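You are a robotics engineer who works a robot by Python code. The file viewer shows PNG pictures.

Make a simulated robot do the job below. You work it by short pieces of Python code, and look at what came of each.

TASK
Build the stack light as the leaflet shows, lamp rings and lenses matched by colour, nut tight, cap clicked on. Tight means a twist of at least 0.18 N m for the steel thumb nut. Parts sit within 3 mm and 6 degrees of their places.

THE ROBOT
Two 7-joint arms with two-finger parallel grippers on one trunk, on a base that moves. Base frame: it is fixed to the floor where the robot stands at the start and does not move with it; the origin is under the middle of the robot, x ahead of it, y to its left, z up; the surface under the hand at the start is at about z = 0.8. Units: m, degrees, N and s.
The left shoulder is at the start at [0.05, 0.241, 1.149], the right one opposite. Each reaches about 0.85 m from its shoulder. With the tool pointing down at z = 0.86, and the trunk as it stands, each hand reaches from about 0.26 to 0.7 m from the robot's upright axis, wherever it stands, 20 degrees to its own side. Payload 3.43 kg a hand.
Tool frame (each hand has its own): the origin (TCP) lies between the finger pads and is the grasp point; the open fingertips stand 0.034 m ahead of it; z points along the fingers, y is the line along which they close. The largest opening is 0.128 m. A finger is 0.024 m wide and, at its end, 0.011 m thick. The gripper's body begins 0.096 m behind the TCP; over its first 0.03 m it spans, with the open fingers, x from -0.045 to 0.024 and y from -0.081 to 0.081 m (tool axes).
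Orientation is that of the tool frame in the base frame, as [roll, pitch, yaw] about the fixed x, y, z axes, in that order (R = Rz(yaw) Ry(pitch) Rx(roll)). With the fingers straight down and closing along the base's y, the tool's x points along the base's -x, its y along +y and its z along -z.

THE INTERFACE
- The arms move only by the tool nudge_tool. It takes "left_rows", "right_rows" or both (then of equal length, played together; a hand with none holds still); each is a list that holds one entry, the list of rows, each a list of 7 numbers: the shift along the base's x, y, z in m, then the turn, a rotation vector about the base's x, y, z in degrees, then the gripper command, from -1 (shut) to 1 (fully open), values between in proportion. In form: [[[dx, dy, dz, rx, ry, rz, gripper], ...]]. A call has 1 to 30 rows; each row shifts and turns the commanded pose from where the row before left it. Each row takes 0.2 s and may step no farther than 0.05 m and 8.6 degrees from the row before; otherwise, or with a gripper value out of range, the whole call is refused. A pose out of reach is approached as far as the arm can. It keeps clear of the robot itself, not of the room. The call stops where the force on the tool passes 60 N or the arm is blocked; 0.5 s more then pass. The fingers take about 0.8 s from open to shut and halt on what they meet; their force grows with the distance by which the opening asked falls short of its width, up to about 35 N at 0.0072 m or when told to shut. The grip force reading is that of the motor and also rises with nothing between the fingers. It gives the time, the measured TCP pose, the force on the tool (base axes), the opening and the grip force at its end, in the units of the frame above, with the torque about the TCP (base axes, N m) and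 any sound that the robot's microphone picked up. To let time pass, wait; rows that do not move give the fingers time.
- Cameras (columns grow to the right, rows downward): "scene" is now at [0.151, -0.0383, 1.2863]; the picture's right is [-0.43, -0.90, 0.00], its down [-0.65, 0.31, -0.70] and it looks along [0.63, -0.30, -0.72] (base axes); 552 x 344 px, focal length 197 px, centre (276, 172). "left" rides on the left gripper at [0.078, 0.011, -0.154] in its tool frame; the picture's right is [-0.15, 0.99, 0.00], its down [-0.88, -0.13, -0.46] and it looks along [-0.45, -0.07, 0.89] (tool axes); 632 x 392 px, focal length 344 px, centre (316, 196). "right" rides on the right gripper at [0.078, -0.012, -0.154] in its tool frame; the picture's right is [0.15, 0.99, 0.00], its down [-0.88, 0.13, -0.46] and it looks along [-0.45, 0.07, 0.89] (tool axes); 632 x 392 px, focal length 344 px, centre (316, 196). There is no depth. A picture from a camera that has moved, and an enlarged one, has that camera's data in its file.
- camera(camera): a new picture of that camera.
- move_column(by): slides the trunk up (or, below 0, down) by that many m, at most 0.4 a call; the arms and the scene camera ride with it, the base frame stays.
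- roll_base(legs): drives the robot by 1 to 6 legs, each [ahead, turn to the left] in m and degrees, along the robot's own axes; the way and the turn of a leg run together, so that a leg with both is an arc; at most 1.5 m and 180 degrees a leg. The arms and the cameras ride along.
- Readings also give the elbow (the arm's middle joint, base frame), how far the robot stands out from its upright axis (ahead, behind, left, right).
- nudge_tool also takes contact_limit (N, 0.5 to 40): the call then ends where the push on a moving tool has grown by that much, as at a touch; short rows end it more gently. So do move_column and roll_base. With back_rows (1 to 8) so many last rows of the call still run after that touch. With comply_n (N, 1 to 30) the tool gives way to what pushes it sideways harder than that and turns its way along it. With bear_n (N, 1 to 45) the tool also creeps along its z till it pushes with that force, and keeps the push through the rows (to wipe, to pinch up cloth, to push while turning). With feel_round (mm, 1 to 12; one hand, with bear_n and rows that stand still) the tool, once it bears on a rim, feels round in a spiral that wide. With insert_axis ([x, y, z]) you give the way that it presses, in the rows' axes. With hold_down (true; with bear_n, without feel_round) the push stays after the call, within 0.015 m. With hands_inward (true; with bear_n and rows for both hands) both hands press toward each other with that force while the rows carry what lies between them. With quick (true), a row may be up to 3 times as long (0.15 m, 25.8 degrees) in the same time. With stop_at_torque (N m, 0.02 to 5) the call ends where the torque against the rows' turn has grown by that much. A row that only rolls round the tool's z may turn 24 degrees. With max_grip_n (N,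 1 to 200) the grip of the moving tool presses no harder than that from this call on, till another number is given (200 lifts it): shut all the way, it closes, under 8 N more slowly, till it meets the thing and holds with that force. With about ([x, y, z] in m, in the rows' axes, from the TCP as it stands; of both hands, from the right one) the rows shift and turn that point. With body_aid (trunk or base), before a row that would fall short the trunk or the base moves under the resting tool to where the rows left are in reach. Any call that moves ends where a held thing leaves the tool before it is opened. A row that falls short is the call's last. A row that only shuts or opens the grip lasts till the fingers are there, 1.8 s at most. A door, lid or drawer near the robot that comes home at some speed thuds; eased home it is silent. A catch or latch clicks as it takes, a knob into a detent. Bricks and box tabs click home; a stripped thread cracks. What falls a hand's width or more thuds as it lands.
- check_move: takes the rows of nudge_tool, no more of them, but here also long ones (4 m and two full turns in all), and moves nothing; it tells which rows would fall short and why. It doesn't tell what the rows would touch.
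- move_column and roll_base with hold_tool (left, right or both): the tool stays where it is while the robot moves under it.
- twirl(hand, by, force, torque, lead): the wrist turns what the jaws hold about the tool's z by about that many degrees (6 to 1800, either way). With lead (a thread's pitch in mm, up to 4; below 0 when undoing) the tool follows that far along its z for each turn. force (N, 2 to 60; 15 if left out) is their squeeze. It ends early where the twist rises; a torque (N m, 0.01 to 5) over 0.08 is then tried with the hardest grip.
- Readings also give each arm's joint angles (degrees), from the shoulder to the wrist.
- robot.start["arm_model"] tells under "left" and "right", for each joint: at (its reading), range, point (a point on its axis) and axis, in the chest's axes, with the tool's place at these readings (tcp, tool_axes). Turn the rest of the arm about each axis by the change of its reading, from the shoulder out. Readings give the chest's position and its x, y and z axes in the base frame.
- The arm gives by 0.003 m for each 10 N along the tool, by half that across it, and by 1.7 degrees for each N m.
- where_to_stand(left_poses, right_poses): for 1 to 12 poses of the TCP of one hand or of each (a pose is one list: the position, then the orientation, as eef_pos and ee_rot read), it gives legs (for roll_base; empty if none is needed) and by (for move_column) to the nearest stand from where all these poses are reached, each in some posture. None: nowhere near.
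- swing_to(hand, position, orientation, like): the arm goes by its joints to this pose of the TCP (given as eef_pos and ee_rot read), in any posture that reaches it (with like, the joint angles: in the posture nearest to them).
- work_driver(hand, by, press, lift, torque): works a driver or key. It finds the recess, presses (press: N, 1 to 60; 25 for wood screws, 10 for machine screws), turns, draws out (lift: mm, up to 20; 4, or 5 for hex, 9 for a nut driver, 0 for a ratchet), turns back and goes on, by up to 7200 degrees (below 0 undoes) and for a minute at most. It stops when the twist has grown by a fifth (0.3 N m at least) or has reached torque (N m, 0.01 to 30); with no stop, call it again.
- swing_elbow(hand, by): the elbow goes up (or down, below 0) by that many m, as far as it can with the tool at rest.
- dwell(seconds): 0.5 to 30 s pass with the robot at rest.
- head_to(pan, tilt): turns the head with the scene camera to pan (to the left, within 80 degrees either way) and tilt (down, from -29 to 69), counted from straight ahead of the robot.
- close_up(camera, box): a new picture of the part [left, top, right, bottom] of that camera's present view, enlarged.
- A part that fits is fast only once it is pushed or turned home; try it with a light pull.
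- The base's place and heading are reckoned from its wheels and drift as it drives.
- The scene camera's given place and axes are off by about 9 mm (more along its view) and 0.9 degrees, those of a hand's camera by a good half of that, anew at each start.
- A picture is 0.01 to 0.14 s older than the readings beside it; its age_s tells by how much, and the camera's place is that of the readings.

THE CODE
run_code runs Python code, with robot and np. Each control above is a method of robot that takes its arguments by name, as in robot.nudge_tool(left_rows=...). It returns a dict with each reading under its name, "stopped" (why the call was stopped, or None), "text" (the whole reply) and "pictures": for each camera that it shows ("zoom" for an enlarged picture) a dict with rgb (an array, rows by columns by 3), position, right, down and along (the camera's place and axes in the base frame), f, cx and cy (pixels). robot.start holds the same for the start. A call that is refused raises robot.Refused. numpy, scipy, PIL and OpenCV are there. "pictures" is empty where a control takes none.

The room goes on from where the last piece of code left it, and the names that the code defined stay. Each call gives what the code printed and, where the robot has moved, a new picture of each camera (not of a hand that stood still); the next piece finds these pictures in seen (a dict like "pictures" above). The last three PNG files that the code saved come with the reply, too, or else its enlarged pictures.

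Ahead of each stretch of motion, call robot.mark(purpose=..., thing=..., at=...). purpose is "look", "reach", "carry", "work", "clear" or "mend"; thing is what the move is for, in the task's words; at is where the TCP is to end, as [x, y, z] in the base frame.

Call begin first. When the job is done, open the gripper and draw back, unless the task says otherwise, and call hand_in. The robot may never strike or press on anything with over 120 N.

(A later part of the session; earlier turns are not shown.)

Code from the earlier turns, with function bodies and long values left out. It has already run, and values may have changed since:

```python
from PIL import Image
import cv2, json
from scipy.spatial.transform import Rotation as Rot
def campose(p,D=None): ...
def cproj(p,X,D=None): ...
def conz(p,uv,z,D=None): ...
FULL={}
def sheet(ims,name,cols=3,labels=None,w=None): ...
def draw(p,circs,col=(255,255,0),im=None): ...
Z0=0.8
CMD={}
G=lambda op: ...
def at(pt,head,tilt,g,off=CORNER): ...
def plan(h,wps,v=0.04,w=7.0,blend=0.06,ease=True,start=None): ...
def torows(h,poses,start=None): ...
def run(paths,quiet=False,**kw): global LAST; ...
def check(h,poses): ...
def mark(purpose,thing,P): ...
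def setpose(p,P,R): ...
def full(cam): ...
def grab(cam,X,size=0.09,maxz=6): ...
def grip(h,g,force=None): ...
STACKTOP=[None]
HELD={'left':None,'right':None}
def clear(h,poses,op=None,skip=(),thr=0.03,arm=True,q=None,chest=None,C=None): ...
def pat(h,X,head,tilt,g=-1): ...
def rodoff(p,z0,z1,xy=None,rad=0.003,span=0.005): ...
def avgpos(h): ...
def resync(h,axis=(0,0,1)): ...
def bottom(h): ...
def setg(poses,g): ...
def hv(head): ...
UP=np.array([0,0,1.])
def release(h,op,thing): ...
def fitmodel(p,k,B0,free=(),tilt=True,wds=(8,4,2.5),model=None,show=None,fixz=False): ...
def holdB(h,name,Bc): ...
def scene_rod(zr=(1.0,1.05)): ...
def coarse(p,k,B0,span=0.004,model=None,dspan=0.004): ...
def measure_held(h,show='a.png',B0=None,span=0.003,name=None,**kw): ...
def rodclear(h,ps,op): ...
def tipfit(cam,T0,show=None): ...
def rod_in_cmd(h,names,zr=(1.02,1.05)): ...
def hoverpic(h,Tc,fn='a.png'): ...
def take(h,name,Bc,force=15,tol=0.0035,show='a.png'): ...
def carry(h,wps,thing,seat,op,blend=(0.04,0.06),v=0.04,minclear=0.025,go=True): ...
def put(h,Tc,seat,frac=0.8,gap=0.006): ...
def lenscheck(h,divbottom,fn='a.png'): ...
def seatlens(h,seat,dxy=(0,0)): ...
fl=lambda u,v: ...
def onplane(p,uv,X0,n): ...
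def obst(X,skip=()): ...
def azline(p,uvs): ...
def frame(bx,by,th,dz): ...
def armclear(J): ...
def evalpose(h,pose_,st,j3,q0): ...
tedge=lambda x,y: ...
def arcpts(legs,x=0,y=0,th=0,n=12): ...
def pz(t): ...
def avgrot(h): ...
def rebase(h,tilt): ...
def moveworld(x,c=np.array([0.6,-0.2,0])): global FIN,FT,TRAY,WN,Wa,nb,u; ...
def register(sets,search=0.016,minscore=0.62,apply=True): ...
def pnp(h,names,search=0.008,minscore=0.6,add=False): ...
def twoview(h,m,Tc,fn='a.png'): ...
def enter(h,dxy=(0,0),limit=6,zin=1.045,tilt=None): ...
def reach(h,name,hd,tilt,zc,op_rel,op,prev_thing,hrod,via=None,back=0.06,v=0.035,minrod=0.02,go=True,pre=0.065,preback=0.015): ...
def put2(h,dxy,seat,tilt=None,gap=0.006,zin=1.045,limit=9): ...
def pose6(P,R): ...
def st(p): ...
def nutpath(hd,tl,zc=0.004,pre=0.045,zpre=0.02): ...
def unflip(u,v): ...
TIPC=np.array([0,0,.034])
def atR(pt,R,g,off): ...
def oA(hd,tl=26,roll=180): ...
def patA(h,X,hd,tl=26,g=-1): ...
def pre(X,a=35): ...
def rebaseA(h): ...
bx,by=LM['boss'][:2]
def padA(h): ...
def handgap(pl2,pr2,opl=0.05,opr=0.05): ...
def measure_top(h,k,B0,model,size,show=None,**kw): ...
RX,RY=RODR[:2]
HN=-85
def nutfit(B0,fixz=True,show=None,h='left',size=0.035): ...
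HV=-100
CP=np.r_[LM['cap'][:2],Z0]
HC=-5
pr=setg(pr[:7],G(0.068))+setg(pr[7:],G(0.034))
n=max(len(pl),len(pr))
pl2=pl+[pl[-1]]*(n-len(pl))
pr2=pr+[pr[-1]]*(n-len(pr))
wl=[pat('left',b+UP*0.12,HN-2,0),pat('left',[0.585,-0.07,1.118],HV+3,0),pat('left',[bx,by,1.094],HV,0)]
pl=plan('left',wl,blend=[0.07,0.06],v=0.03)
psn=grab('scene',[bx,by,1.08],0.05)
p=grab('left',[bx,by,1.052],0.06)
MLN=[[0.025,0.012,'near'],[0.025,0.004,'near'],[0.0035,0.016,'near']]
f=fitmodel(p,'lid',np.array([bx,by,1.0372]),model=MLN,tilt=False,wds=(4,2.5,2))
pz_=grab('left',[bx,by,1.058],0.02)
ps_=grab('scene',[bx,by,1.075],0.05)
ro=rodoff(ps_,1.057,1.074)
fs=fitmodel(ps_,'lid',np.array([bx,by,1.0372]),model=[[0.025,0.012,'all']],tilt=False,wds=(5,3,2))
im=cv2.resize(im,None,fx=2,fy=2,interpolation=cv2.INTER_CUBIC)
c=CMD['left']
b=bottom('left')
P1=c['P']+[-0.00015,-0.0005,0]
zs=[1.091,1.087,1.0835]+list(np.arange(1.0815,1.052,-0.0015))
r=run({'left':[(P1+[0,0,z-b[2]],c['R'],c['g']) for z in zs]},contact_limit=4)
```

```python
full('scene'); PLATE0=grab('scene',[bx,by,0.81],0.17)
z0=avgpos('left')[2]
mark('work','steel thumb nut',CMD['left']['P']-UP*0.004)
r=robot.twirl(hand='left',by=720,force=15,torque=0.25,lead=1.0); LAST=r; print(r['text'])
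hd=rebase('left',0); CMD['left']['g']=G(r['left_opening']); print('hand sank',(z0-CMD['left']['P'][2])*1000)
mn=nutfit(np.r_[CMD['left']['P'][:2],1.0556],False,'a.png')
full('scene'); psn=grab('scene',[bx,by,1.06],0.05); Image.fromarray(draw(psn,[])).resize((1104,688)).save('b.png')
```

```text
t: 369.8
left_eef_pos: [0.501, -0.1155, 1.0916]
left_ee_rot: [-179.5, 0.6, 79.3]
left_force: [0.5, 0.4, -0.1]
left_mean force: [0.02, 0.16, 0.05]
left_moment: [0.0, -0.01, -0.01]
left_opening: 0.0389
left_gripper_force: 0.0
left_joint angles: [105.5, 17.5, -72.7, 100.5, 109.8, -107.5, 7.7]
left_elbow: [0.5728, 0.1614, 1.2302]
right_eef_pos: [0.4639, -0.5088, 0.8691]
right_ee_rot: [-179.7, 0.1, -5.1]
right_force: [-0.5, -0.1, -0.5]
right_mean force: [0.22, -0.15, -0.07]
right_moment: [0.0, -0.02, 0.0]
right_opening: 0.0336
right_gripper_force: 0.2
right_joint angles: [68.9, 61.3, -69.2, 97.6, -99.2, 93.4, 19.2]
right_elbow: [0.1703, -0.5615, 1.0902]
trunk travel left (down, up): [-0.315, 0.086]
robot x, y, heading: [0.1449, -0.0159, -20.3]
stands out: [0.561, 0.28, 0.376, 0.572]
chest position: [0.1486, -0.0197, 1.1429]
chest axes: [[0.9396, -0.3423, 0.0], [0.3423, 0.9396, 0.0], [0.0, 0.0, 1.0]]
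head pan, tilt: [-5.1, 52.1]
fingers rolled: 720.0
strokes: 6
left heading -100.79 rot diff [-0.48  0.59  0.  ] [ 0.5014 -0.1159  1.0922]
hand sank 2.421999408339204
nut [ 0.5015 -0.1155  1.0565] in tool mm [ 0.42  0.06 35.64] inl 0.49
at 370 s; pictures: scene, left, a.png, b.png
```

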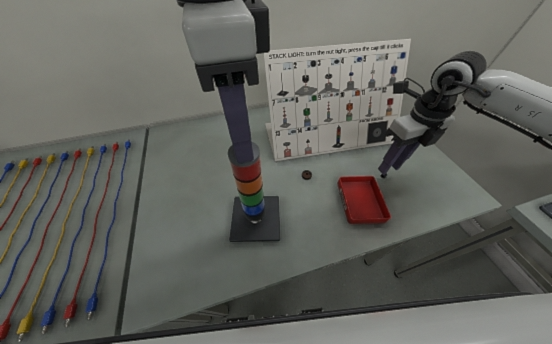

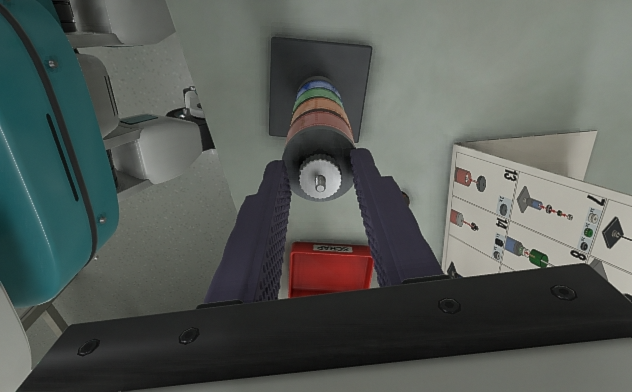

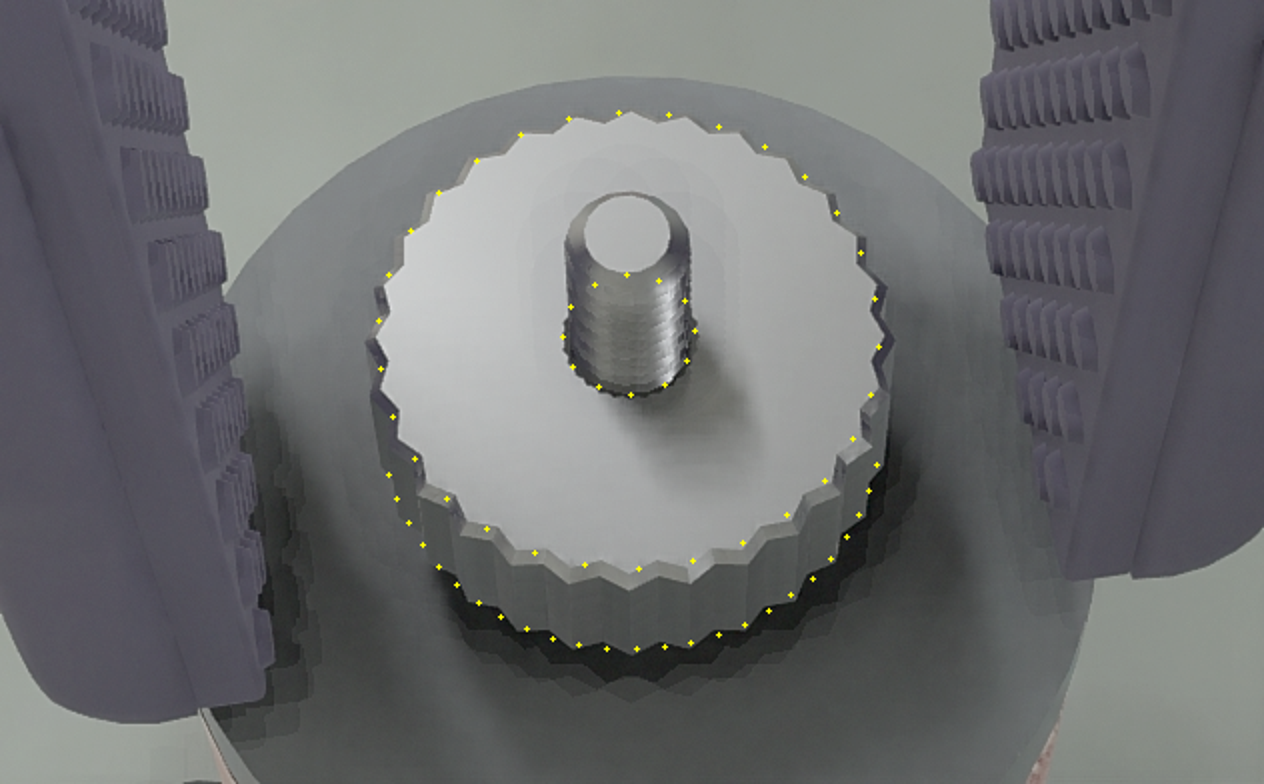

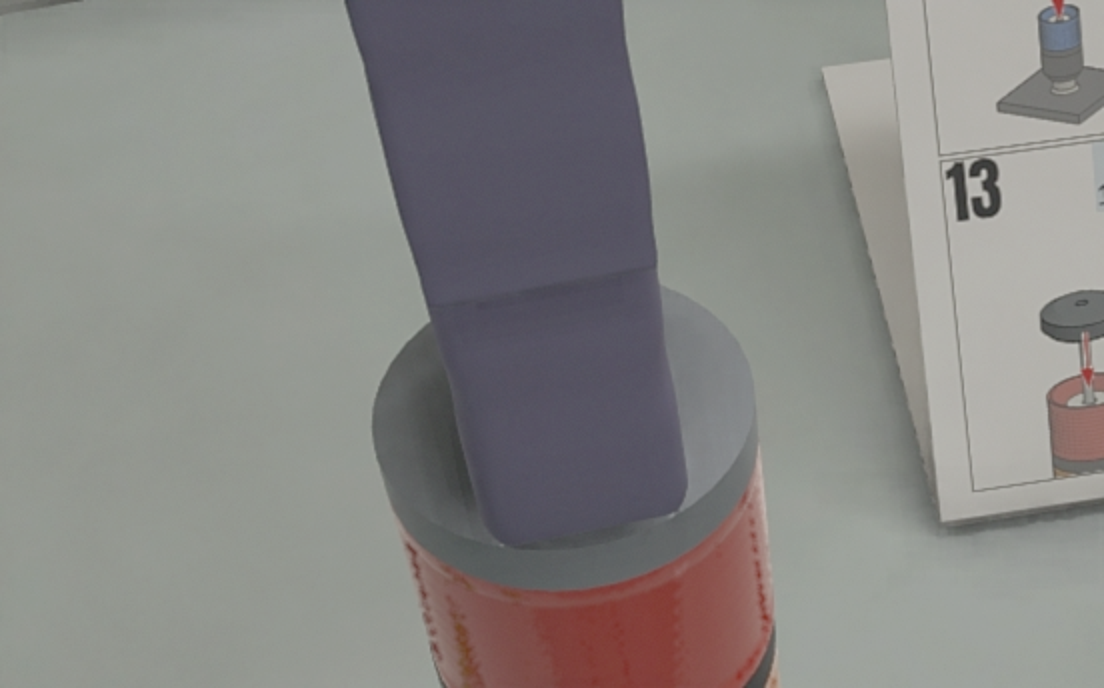

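```python
z0=avgpos('left')[2]
mark('work','steel thumb nut',CMD['left']['P']-UP*0.0022)
r=robot.twirl(hand='left',by=1200,force=15,torque=0.08,lead=1.0); LAST=r; print(r['text'])
hd=rebase('left',0); CMD['left']['g']=G(r['left_opening']); print('hand sank',(z0-CMD['left']['P'][2])*1000)
mn=nutfit(np.r_[CMD['left']['P'][:2],1.0540],False,'a.png')
full('scene'); PLATE1=grab('scene',[bx,by,0.81],0.17); sheet([draw(PLATE0,[]),draw(PLATE1,[])],'b.png',cols=2,w=700)
```

```text
t: 424.4
left_eef_pos: [0.5012, -0.1152, 1.09]
left_ee_rot: [-179.6, 0.7, 79.7]
left_force: [-0.2, 0.9, -0.7]
left_mean force: [-0.03, 0.06, -0.13]
left_moment: [0.0, 0.02, -0.02]
left_opening: 0.0389
left_gripper_force: 0.0
left_joint angles: [105.7, 17.8, -73.3, 100.7, 110.0, -106.9, 7.9]
left_elbow: [0.5747, 0.1636, 1.2313]
right_eef_pos: [0.4639, -0.5087, 0.8691]
right_ee_rot: [-179.7, 0.1, -5.1]
right_force: [-0.1, 0.0, -0.1]
right_mean force: [-0.08, 0.07, -0.1]
right_moment: [0.03, -0.01, 0.02]
right_opening: 0.0336
right_gripper_force: 0.1
right_joint angles: [68.9, 61.3, -69.2, 97.6, -99.2, 93.4, 19.2]
right_elbow: [0.1703, -0.5615, 1.0902]
trunk travel left (down, up): [-0.314, 0.087]
robot x, y, heading: [0.1449, -0.0159, -20.3]
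stands out: [0.561, 0.28, 0.377, 0.572]
chest position: [0.1486, -0.0197, 1.1429]
chest axes: [[0.9396, -0.3423, 0.0], [0.3423, 0.9396, 0.0], [0.0, 0.0, 1.0]]
head pan, tilt: [-5.1, 52.1]
fingers rolled: 704.0
strokes: 7
stopped: the twist at the wrist rose to the torque asked for
left heading -100.39 rot diff [-0.54  0.61  0.  ] [ 0.5018 -0.1156  1.0897]
hand sank 2.440828544532092
nut [ 0.5018 -0.1157  1.0527] in tool mm [-0.02  0.03 36.99] inl 0.5
at 424 s; pictures: scene, a.png, b.png
```

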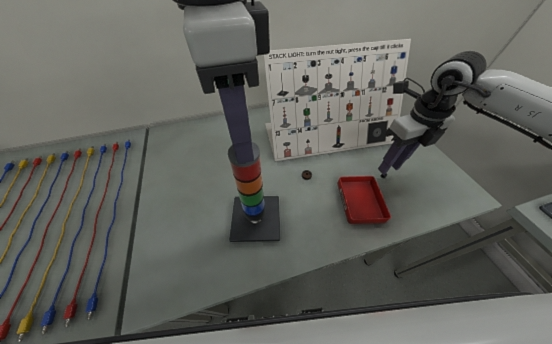

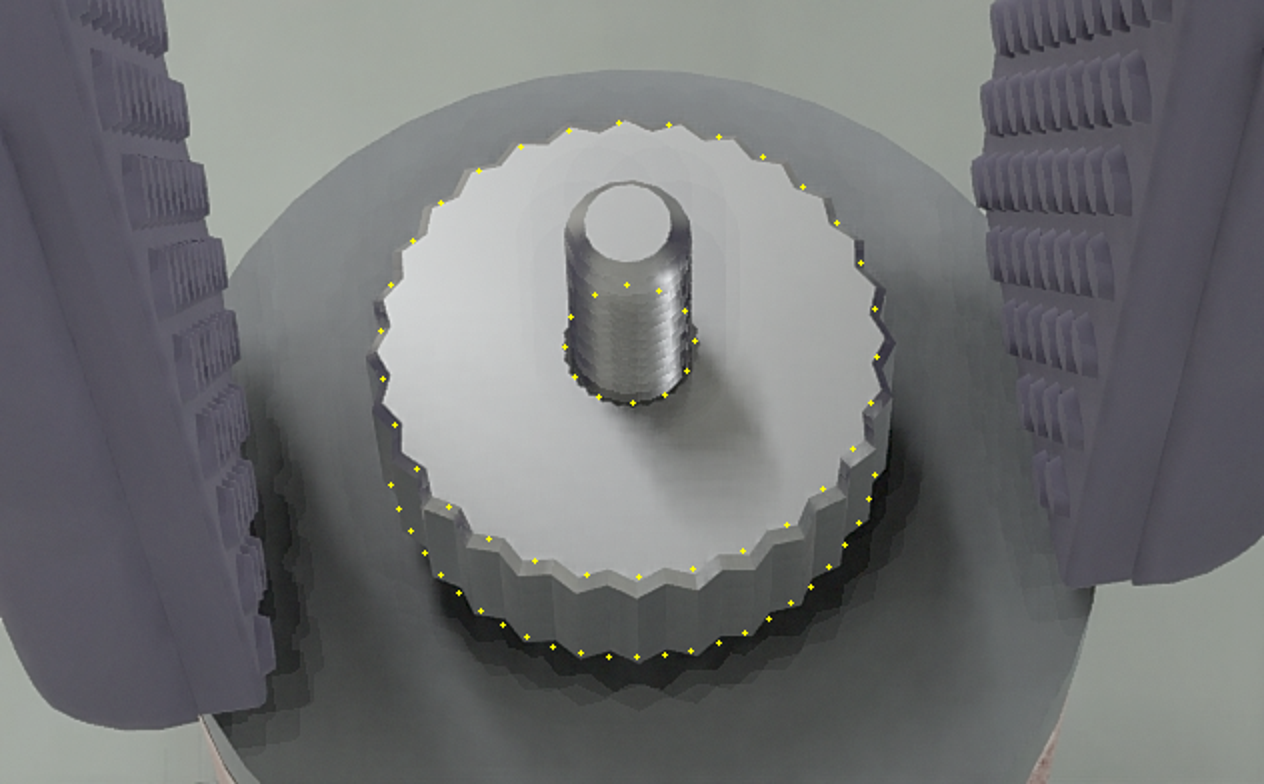

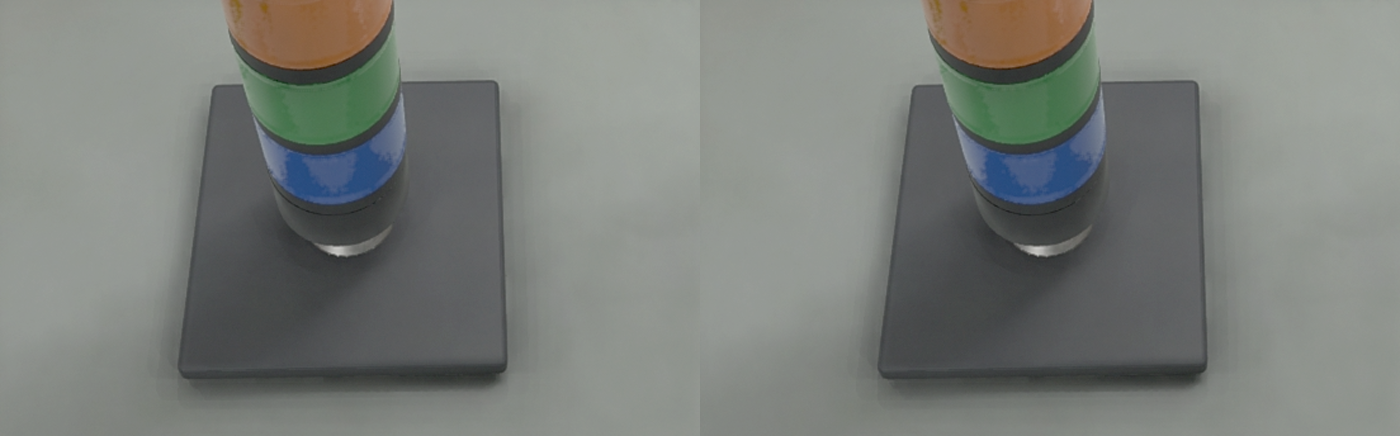

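```python
mark('work','steel thumb nut',CMD['left']['P'])
r=grip('left',-1,200); print('M before',r['left_moment'],r['left_force'])
R0=avgrot('left'); zt=R0[:,2]
rows=[[0,0,0]+[float(x) for x in zt*2.0]+[-1]]*30
r=robot.nudge_tool(left_rows=[rows],stop_at_torque=0.27); LAST=r; print(r['text'])
R1=avgrot('left'); print('turned',np.degrees(Rot.from_matrix(R1@R0.T).as_rotvec()))
hd=rebase('left',0)
mn=nutfit(np.r_[CMD['left']['P'][:2],1.053],False,'a.png')
full('scene'); PLATE1=grab('scene',[bx,by,0.81],0.17); sheet([draw(PLATE0,[]),draw(PLATE1,[])],'b.png',cols=2,w=700)
```

```text
t 425.2 stopped: None
left_mean force: [-0.11, 0.17, -0.04] | right_mean force: [0.21, 0.13, -0.09] | left joints allow a turn about the tool's z of: [180.0, -200.0]
left pos [ 0.5011 -0.1153  1.09  ] -cmd mm [-0.7  0.3  0.3] rot [-0.6   0.62  0.09] F [0.1, 0.4, -0.1] M [-0.01, 0.0, 0.0] open 0.0243 gf 34.9
   q [105.7, 17.8, -73.3, 100.7, 110.0, -106.9, 7.9] elbow [0.5747, 0.1636, 1.2313] chest [0.1486, -0.0197, 1.1429]
M before [-0.01, 0.0, 0.0] [0.1, 0.4, -0.1]
t: 430.9
left_eef_pos: [0.5011, -0.1153, 1.0898]
left_ee_rot: [179.9, 0.8, 30.4]
left_force: [-0.3, -0.4, -0.9]
left_moment: [-0.08, -0.02, -0.19]
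left_opening: 0.0243
left_gripper_force: 35.3
left_joint angles: [112.2, 19.2, -80.7, 100.6, 114.6, -101.0, -43.8]
left_elbow: [0.5639, 0.1732, 1.2569]
right_eef_pos: [0.4639, -0.5088, 0.8691]
right_ee_rot: [-179.7, 0.1, -5.1]
right_force: [-0.4, 0.0, 0.1]
right_moment: [-0.04, 0.02, -0.02]
right_opening: 0.0336
right_gripper_force: 0.1
right_joint angles: [69.0, 61.3, -69.2, 97.6, -99.2, 93.5, 19.2]
right_elbow: [0.1703, -0.5615, 1.0902]
left joints allow a turn about the tool's z of: [130.0, -250.0]
trunk travel left (down, up): [-0.313, 0.088]
robot x, y, heading: [0.1449, -0.0159, -20.3]
stands out: [0.561, 0.28, 0.38, 0.572]
chest position: [0.1486, -0.0198, 1.1426]
chest axes: [[0.9396, -0.3424, 0.0], [0.3424, 0.9396, 0.0], [0.0, 0.0, 1.0]]
head pan, tilt: [-5.1, 52.1]
stopped in row 26 (left hand): the torque grew by the amount asked; the commanded pose is now the measured one
turned [ -0.4636  -0.4893 -49.2104]
left heading -149.61 rot diff [-0.47  0.58 -0.  ] [ 0.5016 -0.1156  1.0901]
nut [ 0.5014 -0.1156  1.0528] in tool mm [-0.15 -0.14 37.34] inl 0.46
at 431 s; pictures: scene, left, a.png, b.png
```

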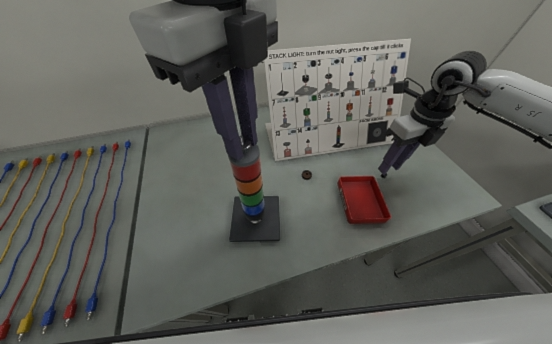

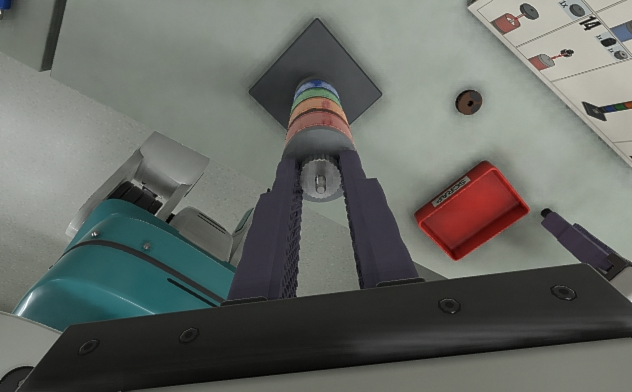

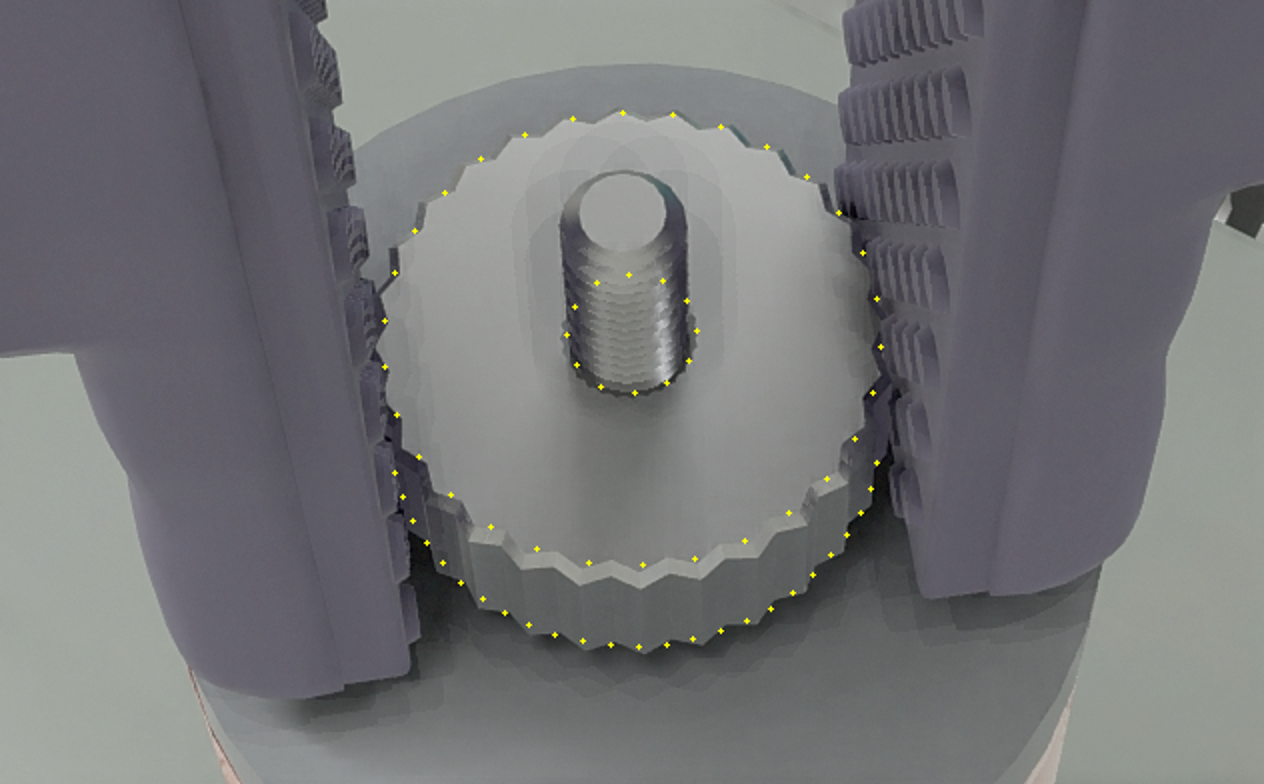

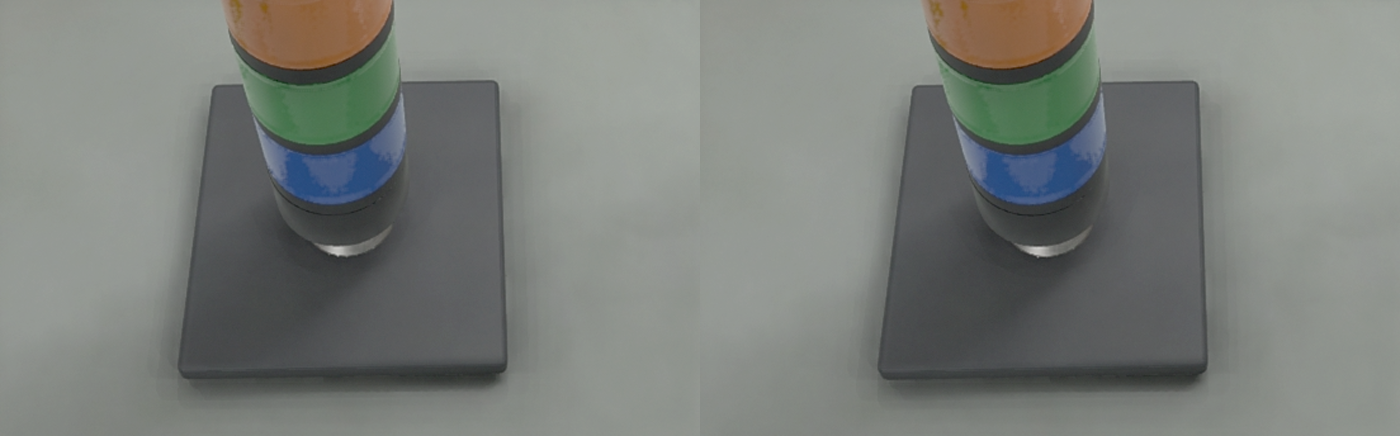

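```python
R0=avgrot('left'); zt=R0[:,2]
rows=[[0,0,0]+[float(x) for x in zt*2.0]+[-1]]*4
r=robot.nudge_tool(left_rows=[rows],stop_at_torque=0.7); LAST=r
print(r['left_moment'],r['left_force'],r['stopped'],r.get('sound'),[l for l in r['text'].split('\n') if 'sound' in l or 'hear' in l])
R1=avgrot('left'); print('turned',np.degrees(Rot.from_matrix(R1@R0.T).as_rotvec()))
r=robot.dwell(seconds=0.5); LAST=r; print(r['left_moment'],r['left_mean force'])
hd=rebase('left',0)
full('left'); p=grab('left',np.r_[CMD['left']['P'][:2],1.06],0.035); Image.fromarray(draw(p,[])[::-1,::-1]).resize((1264,784)).save('a.png')
```

```text
[0.0, 0.01, 0.32] [-0.9, -0.5, -0.2] None None []
turned [-0.0146  0.0853 -6.919 ]
[-0.14, -0.07, 0.15] [0.12, 0.48, -0.08]
left heading -156.74 rot diff [-0.33  0.71 -0.  ] [ 0.5018 -0.1156  1.0902]
at 433 s; pictures: scene, left, a.png
```

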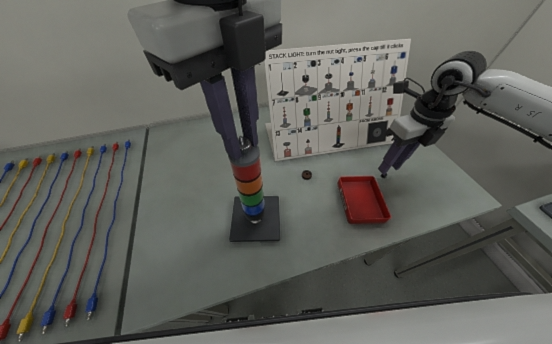

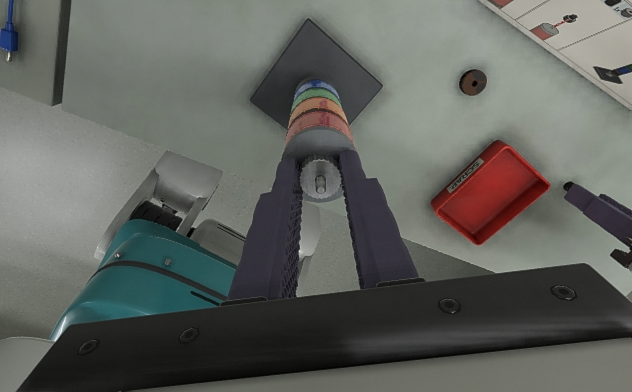

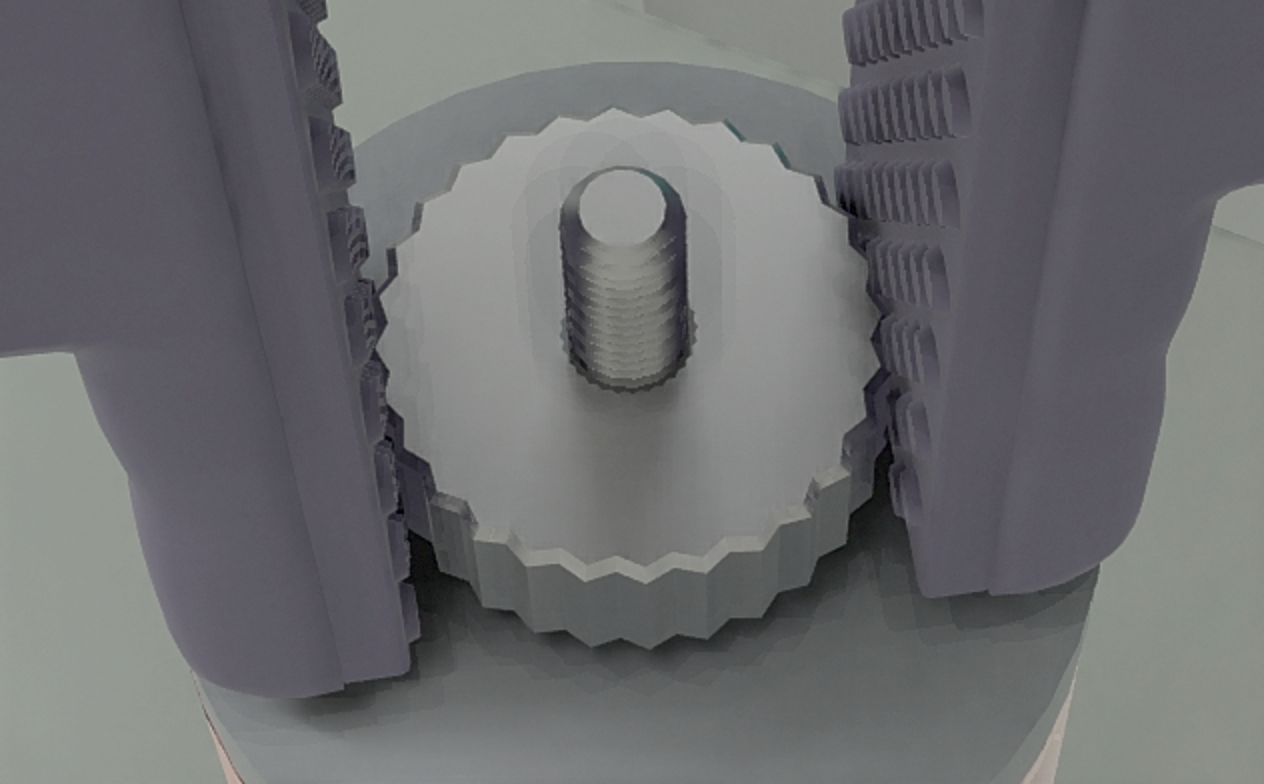

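```python
STACKTOP[0]=1.067
def capfit(B0,fixz=True,show=None):
    full('right'); p=grab('right',np.array(B0)+UP*0.007,0.03)
    B=coarse(p,'cap',np.array(B0,float),0.003,None,dspan=0.0)
    if fixz:
        o,_=campose(p); B=o+(B-o)*(B0[2]-o[2])/(B[2]-o[2])
    m=fitmodel(p,'cap',B,tilt=False,fixz=fixz,wds=(5,3,2),show=show); m['p']=p
    c=CMD['right']; print('cap',m['B'],'in tool mm',(c['R'].T@(m['B']-c['P'])*1000).round(2),'inl',m['inl']); return m
mc=capfit(CP,True,'a.png'); mc1=capfit(CP,False)
pr=plan('right',[atR(mc['B']+UP*0.004,oA(HC,0),G(0.034),TIPC)],v=0.008); HELD['right']=None; clear('right',pr,thr=0.04)
sv=HELD['left']; HELD['left']=None
cl=CMD['left']; tip=cl['P']+cl['R']@TIPC
wl=[at(tip+UP*0.045,-152,0,-1,off=TIPC),at(np.r_[tip[:2]-hv(-110)*0.08,1.11],-128,22,-1,off=TIPC),at(np.r_[tip[:2]-hv(-105)*0.16,1.07],-105,45,-1,off=TIPC)]
pl=setg(plan('left',wl,blend=[0.02,0.05],v=0.03),G(0.048)); clear('left',pl,thr=0.04); print(rodclear('left',pl,0.048))
HELD['left']=sv
n=max(len(pl),len(pr)); pl2=pl+[pl[-1]]*(n-len(pl)); pr2=pr+[pr[-1]]*(n-len(pr))
print(robot.check_move(left_rows=[torows('left',pl2)],right_rows=[torows('right',pr2)])['text'])
im=draw(FULL['right'],[]); print(conz(FULL['right'],(240,158),Z0+0.025)-mc['B'])
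```

```text
cap [ 0.4644 -0.5085  0.7996] in tool mm [ 0.05  0.28 69.  ] inl 0.98
cap [ 0.464  -0.5085  0.7985] in tool mm [-0.36  0.35 70.15] inl 0.95
6 rows; near: {'table': (0.004, 5), 'tray': (0.009, 5), 'cap': (0.009, 3)}
   ik err 0.0001 q end [  66.   61.  -71.   97. -102.   89.   19.] min [  66.   61.  -71.   97. -102.   89.   19.] max [  69.   61.  -69.   98. -100.   93.   20.] elbow [ 0.169 -0.563  1.081]
Traceback (most recent call last):
  File "code158", line 13, in <module>
    wl=[at(tip+UP*0.045,-152,0,-1,off=TIPC),at(np.r_[tip[:2]-hv(-110)*0.08,1.11],-128,22,-1,off=TIPC),at(np.r_[tip[:2]-hv(-105)*0.16,1.07],-105,45,-1,off=TIPC)]
                                                     ~~~~~~~^~~~~~~~~~~~~~
ValueError: operands could not be broadcast together with shapes (2,) (3,)
at 433 s; pictures: a.png
```

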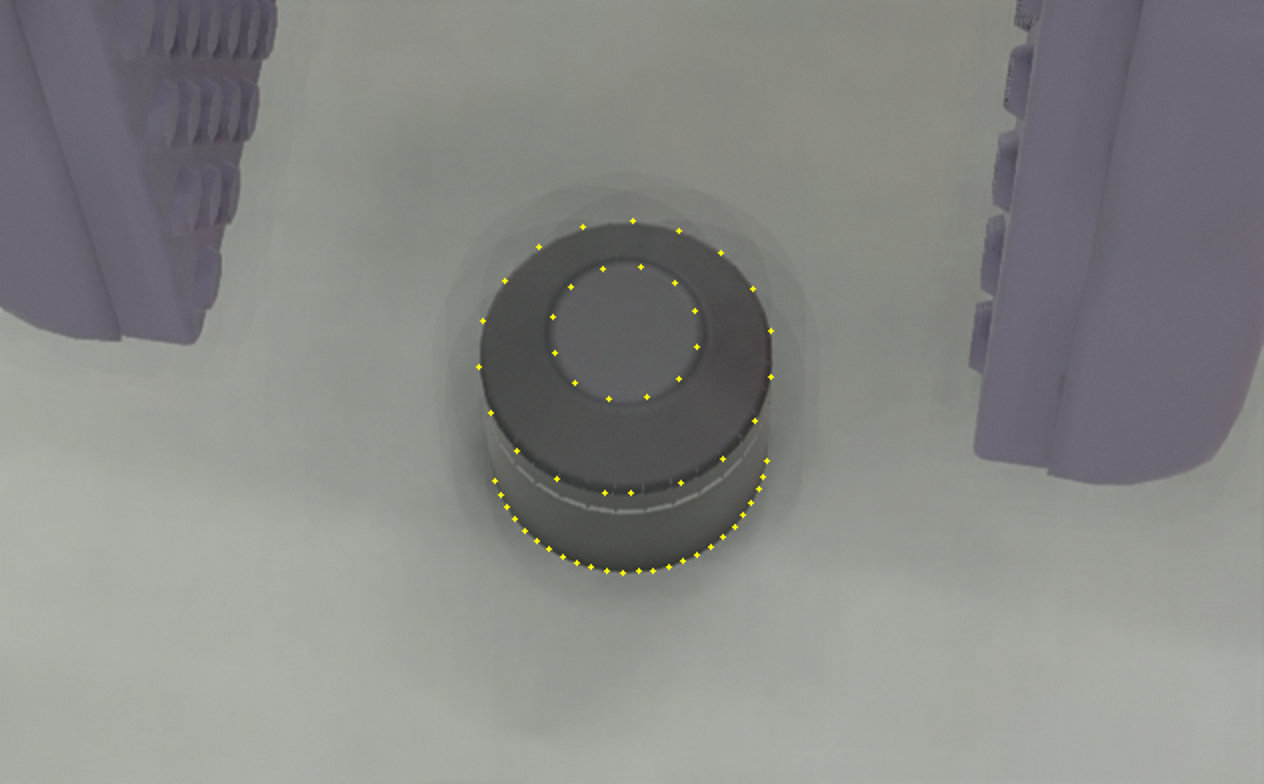

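```python
HELD['left']=None
T0=np.r_[tip[:2],0]
wl=[at(tip+UP*0.045,-152,0,-1,off=TIPC),at(T0-hv(-110)*0.08+UP*1.11,-128,22,-1,off=TIPC),at(T0-hv(-105)*0.16+UP*1.07,-105,45,-1,off=TIPC)]
pl=setg(plan('left',wl,blend=[0.02,0.05],v=0.03),G(0.048)); clear('left',pl,thr=0.04); print(rodclear('left',pl,0.048))
n=max(len(pl),len(pr)); pl2=pl+[pl[-1]]*(n-len(pl)); pr2=pr+[pr[-1]]*(n-len(pr))
print(robot.check_move(left_rows=[torows('left',pl2)],right_rows=[torows('right',pr2)])['text'])
print('tray corner from cap',conz(FULL['right'],(240,158),Z0+0.025)-mc['B'])
```

```text
13 rows; near: {'rod': (0.021, 0), 'stack': (0.001, 0)}
   ik err 0.0 q end [ 94.  83. -70. 120. 134. -77. -43.] min [  94.   18.  -79.   97.  115. -105.  -50.] max [115.  83. -70. 120. 134. -77. -37.] elbow [0.437 0.457 1.154]
[0.021, 0.023, 0.026, 0.03, 0.041, 0.055, 0.069, 0.085, 0.101, 0.118, 0.134, 0.145, 0.15]
every row is in reach
tray corner from cap [0.0102 0.0471 0.025 ]
at 433 s; pictures: scene
```

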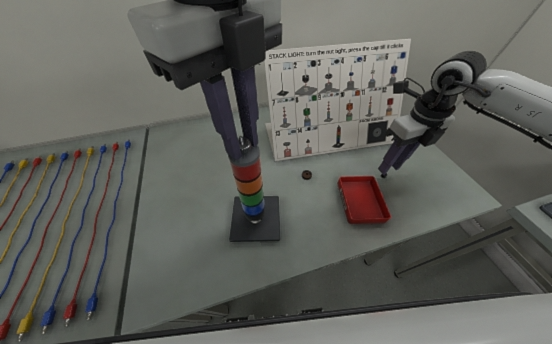

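```python
release('left',0.048,'steel thumb nut')
mark('reach','cap',pr[-1][0]); r=run({'left':pl,'right':pr})
mc=capfit(mc['B'],True,None)
full('left'); pv=grab('left',[bx,by,1.055],0.08); Image.fromarray(draw(pv,[])[::-1,::-1]).resize((1264,784)).save('a.png')
full('scene'); psn=grab('scene',[bx,by,1.06],0.05); Image.fromarray(draw(psn,[])).resize((1104,688)).save('b.png')
```

```text
t 433.4 stopped: None
left_mean force: [-0.07, 0.13, -0.41] | right_mean force: [-0.22, -0.08, -0.11] | left joints allow a turn about the tool's z of: [120.0, -260.0]
left pos [ 0.5013 -0.1153  1.0899] -cmd mm [-0.5  0.3 -0.3] rot [-0.5   0.66 -0.46] F [-0.2, -0.2, 0.3] M [0.0, 0.02, -0.01] open 0.048 gf 0.1
   q [111.1, 18.9, -79.5, 100.4, 113.9, -102.0, -51.1] elbow [0.5703, 0.1722, 1.2519] chest [0.1486, -0.0197, 1.1426]
t 436.7 stopped: None
left joints allow a turn about the tool's z of: [120.0, -210.0] | right joints allow a turn about the tool's z of: [150.0, -190.0]
left pos [0.5485 0.0621 1.0948] -cmd mm [-1.  -0.   0.8] rot [-1.23 -0.32 -0.16] F [0.1, 0.3, -0.5] M [-0.02, 0.05, 0.0] open 0.048 gf 0.0
   q [95.5, 84.1, -73.4, 121.2, 134.3, -74.9, -45.2] elbow [0.425, 0.46, 1.1584] chest [0.1478, -0.0203, 1.1492]
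right pos [ 0.4646 -0.5102  0.8373] -cmd mm [ 0.2 -1.7 -0.3] rot [ 0.31  0.07 -0.1 ] F [0.7, 0.0, 0.1] M [-0.04, 0.02, 0.02] open 0.0336 gf 0.0
   q [65.3, 60.7, -70.7, 96.3, -101.7, 88.8, 18.7] elbow [0.1681, -0.5633, 1.0834] chest [0.1478, -0.0203, 1.1492]
cap [ 0.4643 -0.5084  0.7996] in tool mm [-0.11 -0.11 38.  ] inl 0.89
at 437 s; pictures: scene, right, left, a.png, b.png
```

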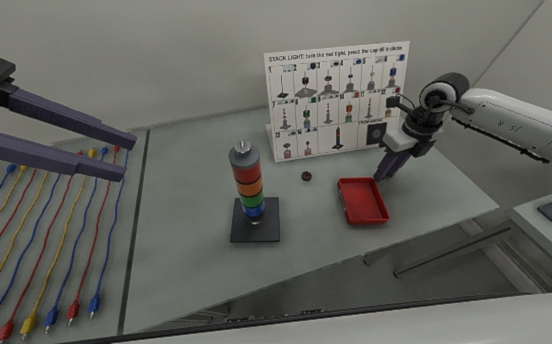

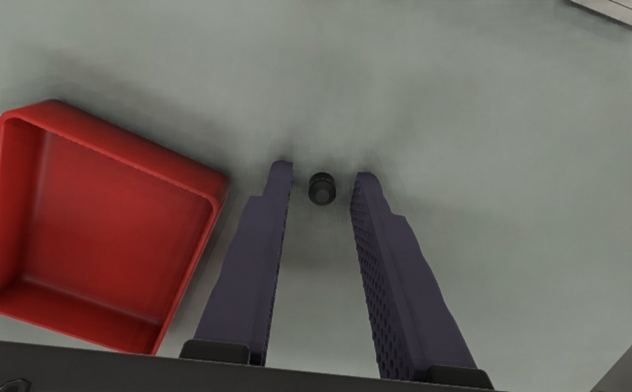

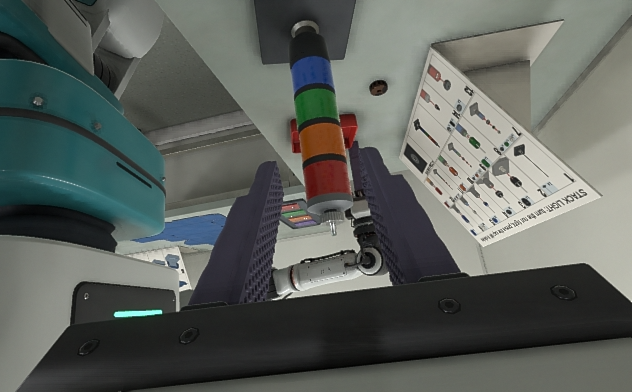

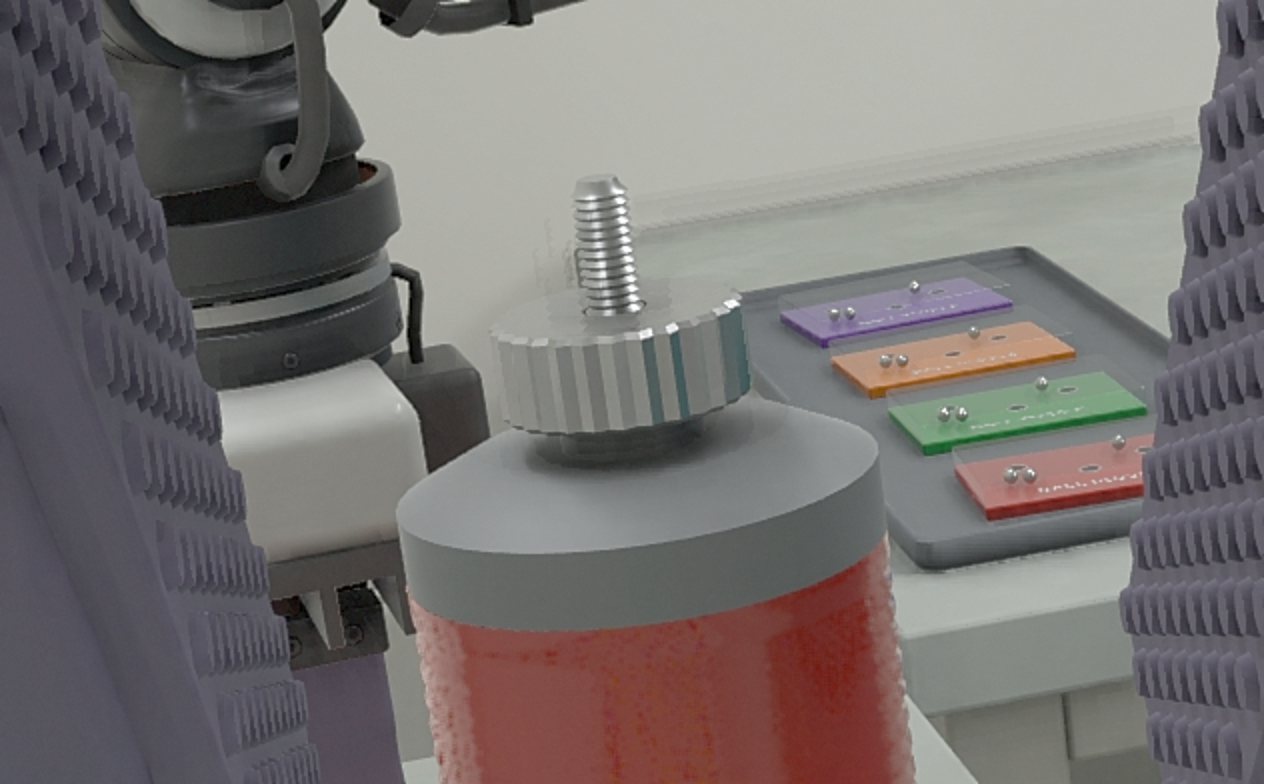

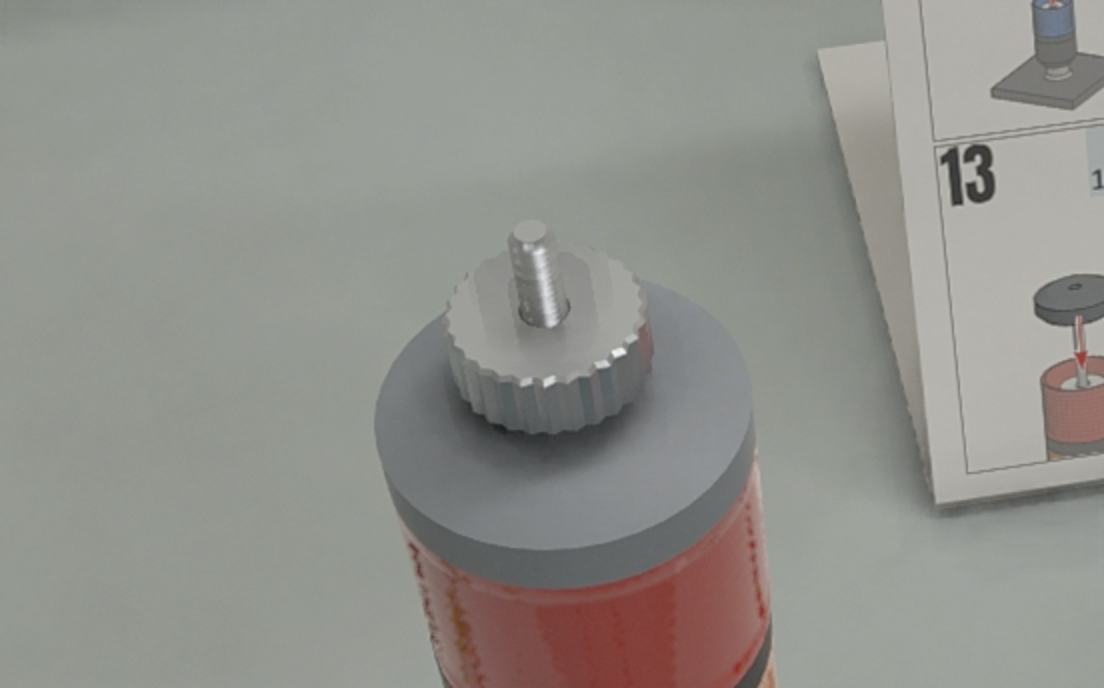

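```python
r=grip('right',-1,32)
mc=capfit(mc['B'],True,'a.png'); holdB('right','cap',mc['B'])
br=bottom('right'); HK=62
wr=[patA('right',br+UP*0.11,HC+3,0),patA('right',[0.475,-0.33,1.06],28,0),patA('right',[RX-0.005,RY-0.08,1.11],HK-6,0),patA('right',[RX,RY-0.0003,1.092],HK,0)]
pr=plan('right',wr,blend=[0.06,0.08,0.05],v=0.033); clear('right',pr,op=0.015,thr=0.05); check('right',pr)
cl=CMD['left']; print(handgap([(cl['P'],cl['R'],0)],[pr[-1]]))
for P,R,g in pr[-7:]: print((P+R@HELD['right']['off']).round(4))
```

```text
t 437.4 stopped: None
left_mean force: [0.15, -0.07, -0.09] | right_mean force: [-0.15, -0.02, 0.07] | right joints allow a turn about the tool's z of: [150.0, -190.0]
right pos [ 0.4646 -0.5101  0.8374] -cmd mm [ 0.2 -1.6 -0.2] rot [ 0.31  0.07 -0.1 ] F [-0.4, 0.1, 0.5] M [0.03, -0.01, 0.0] open 0.0137 gf 34.8
   q [65.3, 60.7, -70.7, 96.3, -101.7, 88.8, 18.7] elbow [0.1681, -0.5633, 1.0834] chest [0.1478, -0.0203, 1.1492]
cap [ 0.4644 -0.5084  0.7996] in tool mm [-0.06 -0.06 38.  ] inl 0.75
20 rows; near: {'table': (0.016, 0), 'rod': (0.017, 19), 'tray': (0.023, 0), 'stack': (0.029, 19), 'part-rod': (0.013, 19), 'part-tray': (0.039, 0), 'part-stack': (0.025, 19)}
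   ik err 0.0002 q end [111.   5. -74.  87. -68. 108.   6.] min [  66.    5.  -75.   87. -101.   90.    6.] max [112.  61. -64. 105. -67. 111.  20.] elbow [ 0.378 -0.372  1.268]
20 rows: every row is in reach
[0.133]
[ 0.4864 -0.2582  1.0866]
[ 0.4909 -0.2291  1.097 ]
[ 0.4949 -0.1988  1.1032]
[ 0.498  -0.1678  1.1031]
[ 0.4997 -0.1416  1.0979]
[ 0.5008 -0.1243  1.094 ]
[ 0.5014 -0.1156  1.092 ]
at 437 s; pictures: scene, right, a.png
```

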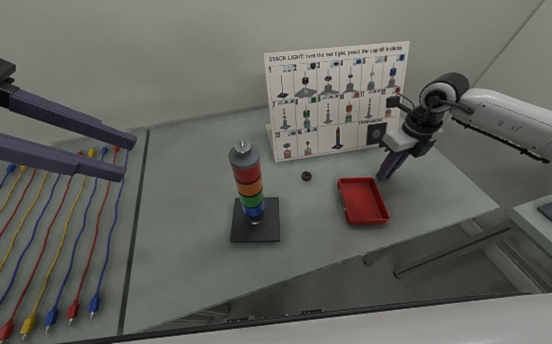

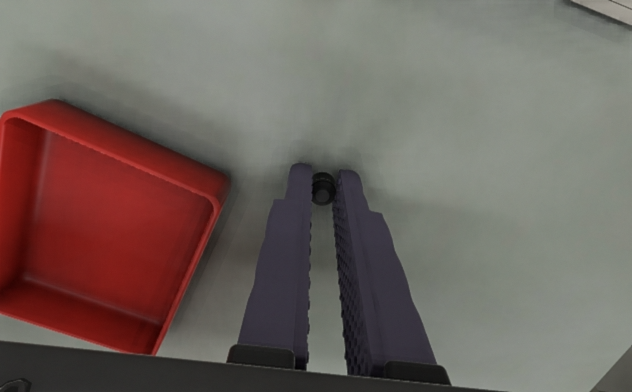

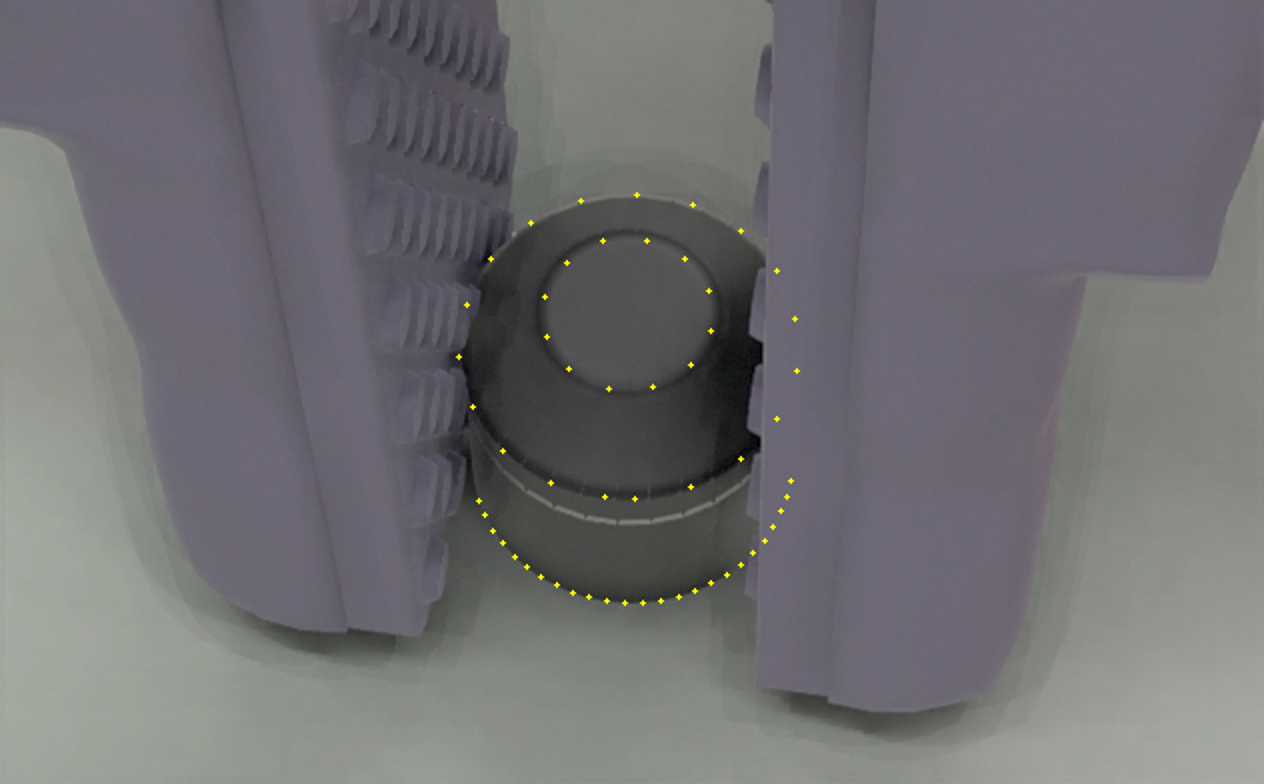

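```python
mark('carry','cap',pr[-1][0]-UP*0.021); r=run({'right':pr})
mc=capfit(bottom('right'),True,None)
p=grab('right',[bx,by,1.075],0.06); Image.fromarray(draw(p,[(np.array([RX,RY,1.067]),0.0121),(np.array([RX,RY,1.049]),0.025)])).resize((1264,784)).save('a.png')
full('left'); setpose(FULL['left'],avgpos('left'),avgrot('left')); pv=grab('left',[bx,by,1.085],0.05); Image.fromarray(draw(pv,[])[::-1,::-1]).resize((1264,784)).save('b.png')
full('scene'); psn=grab('scene',[bx,by,1.08],0.05); Image.fromarray(draw(psn,[])).resize((1104,688)).save('c.png')
```

```text
t 441.9 stopped: None
right joints allow a turn about the tool's z of: [210.0, -180.0]
right pos [ 0.5001 -0.1153  1.1308] -cmd mm [-1.3  0.2  0.8] rot [0.18 0.13 0.1 ] F [0.5, -0.3, 0.0] M [0.02, 0.02, -0.05] open 0.0137 gf 35.2
   q [120.8, 7.2, -85.4, 87.2, -59.4, 99.0, 1.6] elbow [0.3544, -0.375, 1.3092] chest [0.1477, -0.0203, 1.1493]
cap [ 0.5015 -0.115   1.092 ] in tool mm [ 0.52 -0.24 38.  ] inl 0.69
at 442 s; pictures: scene, right, a.png, b.png, c.png
```

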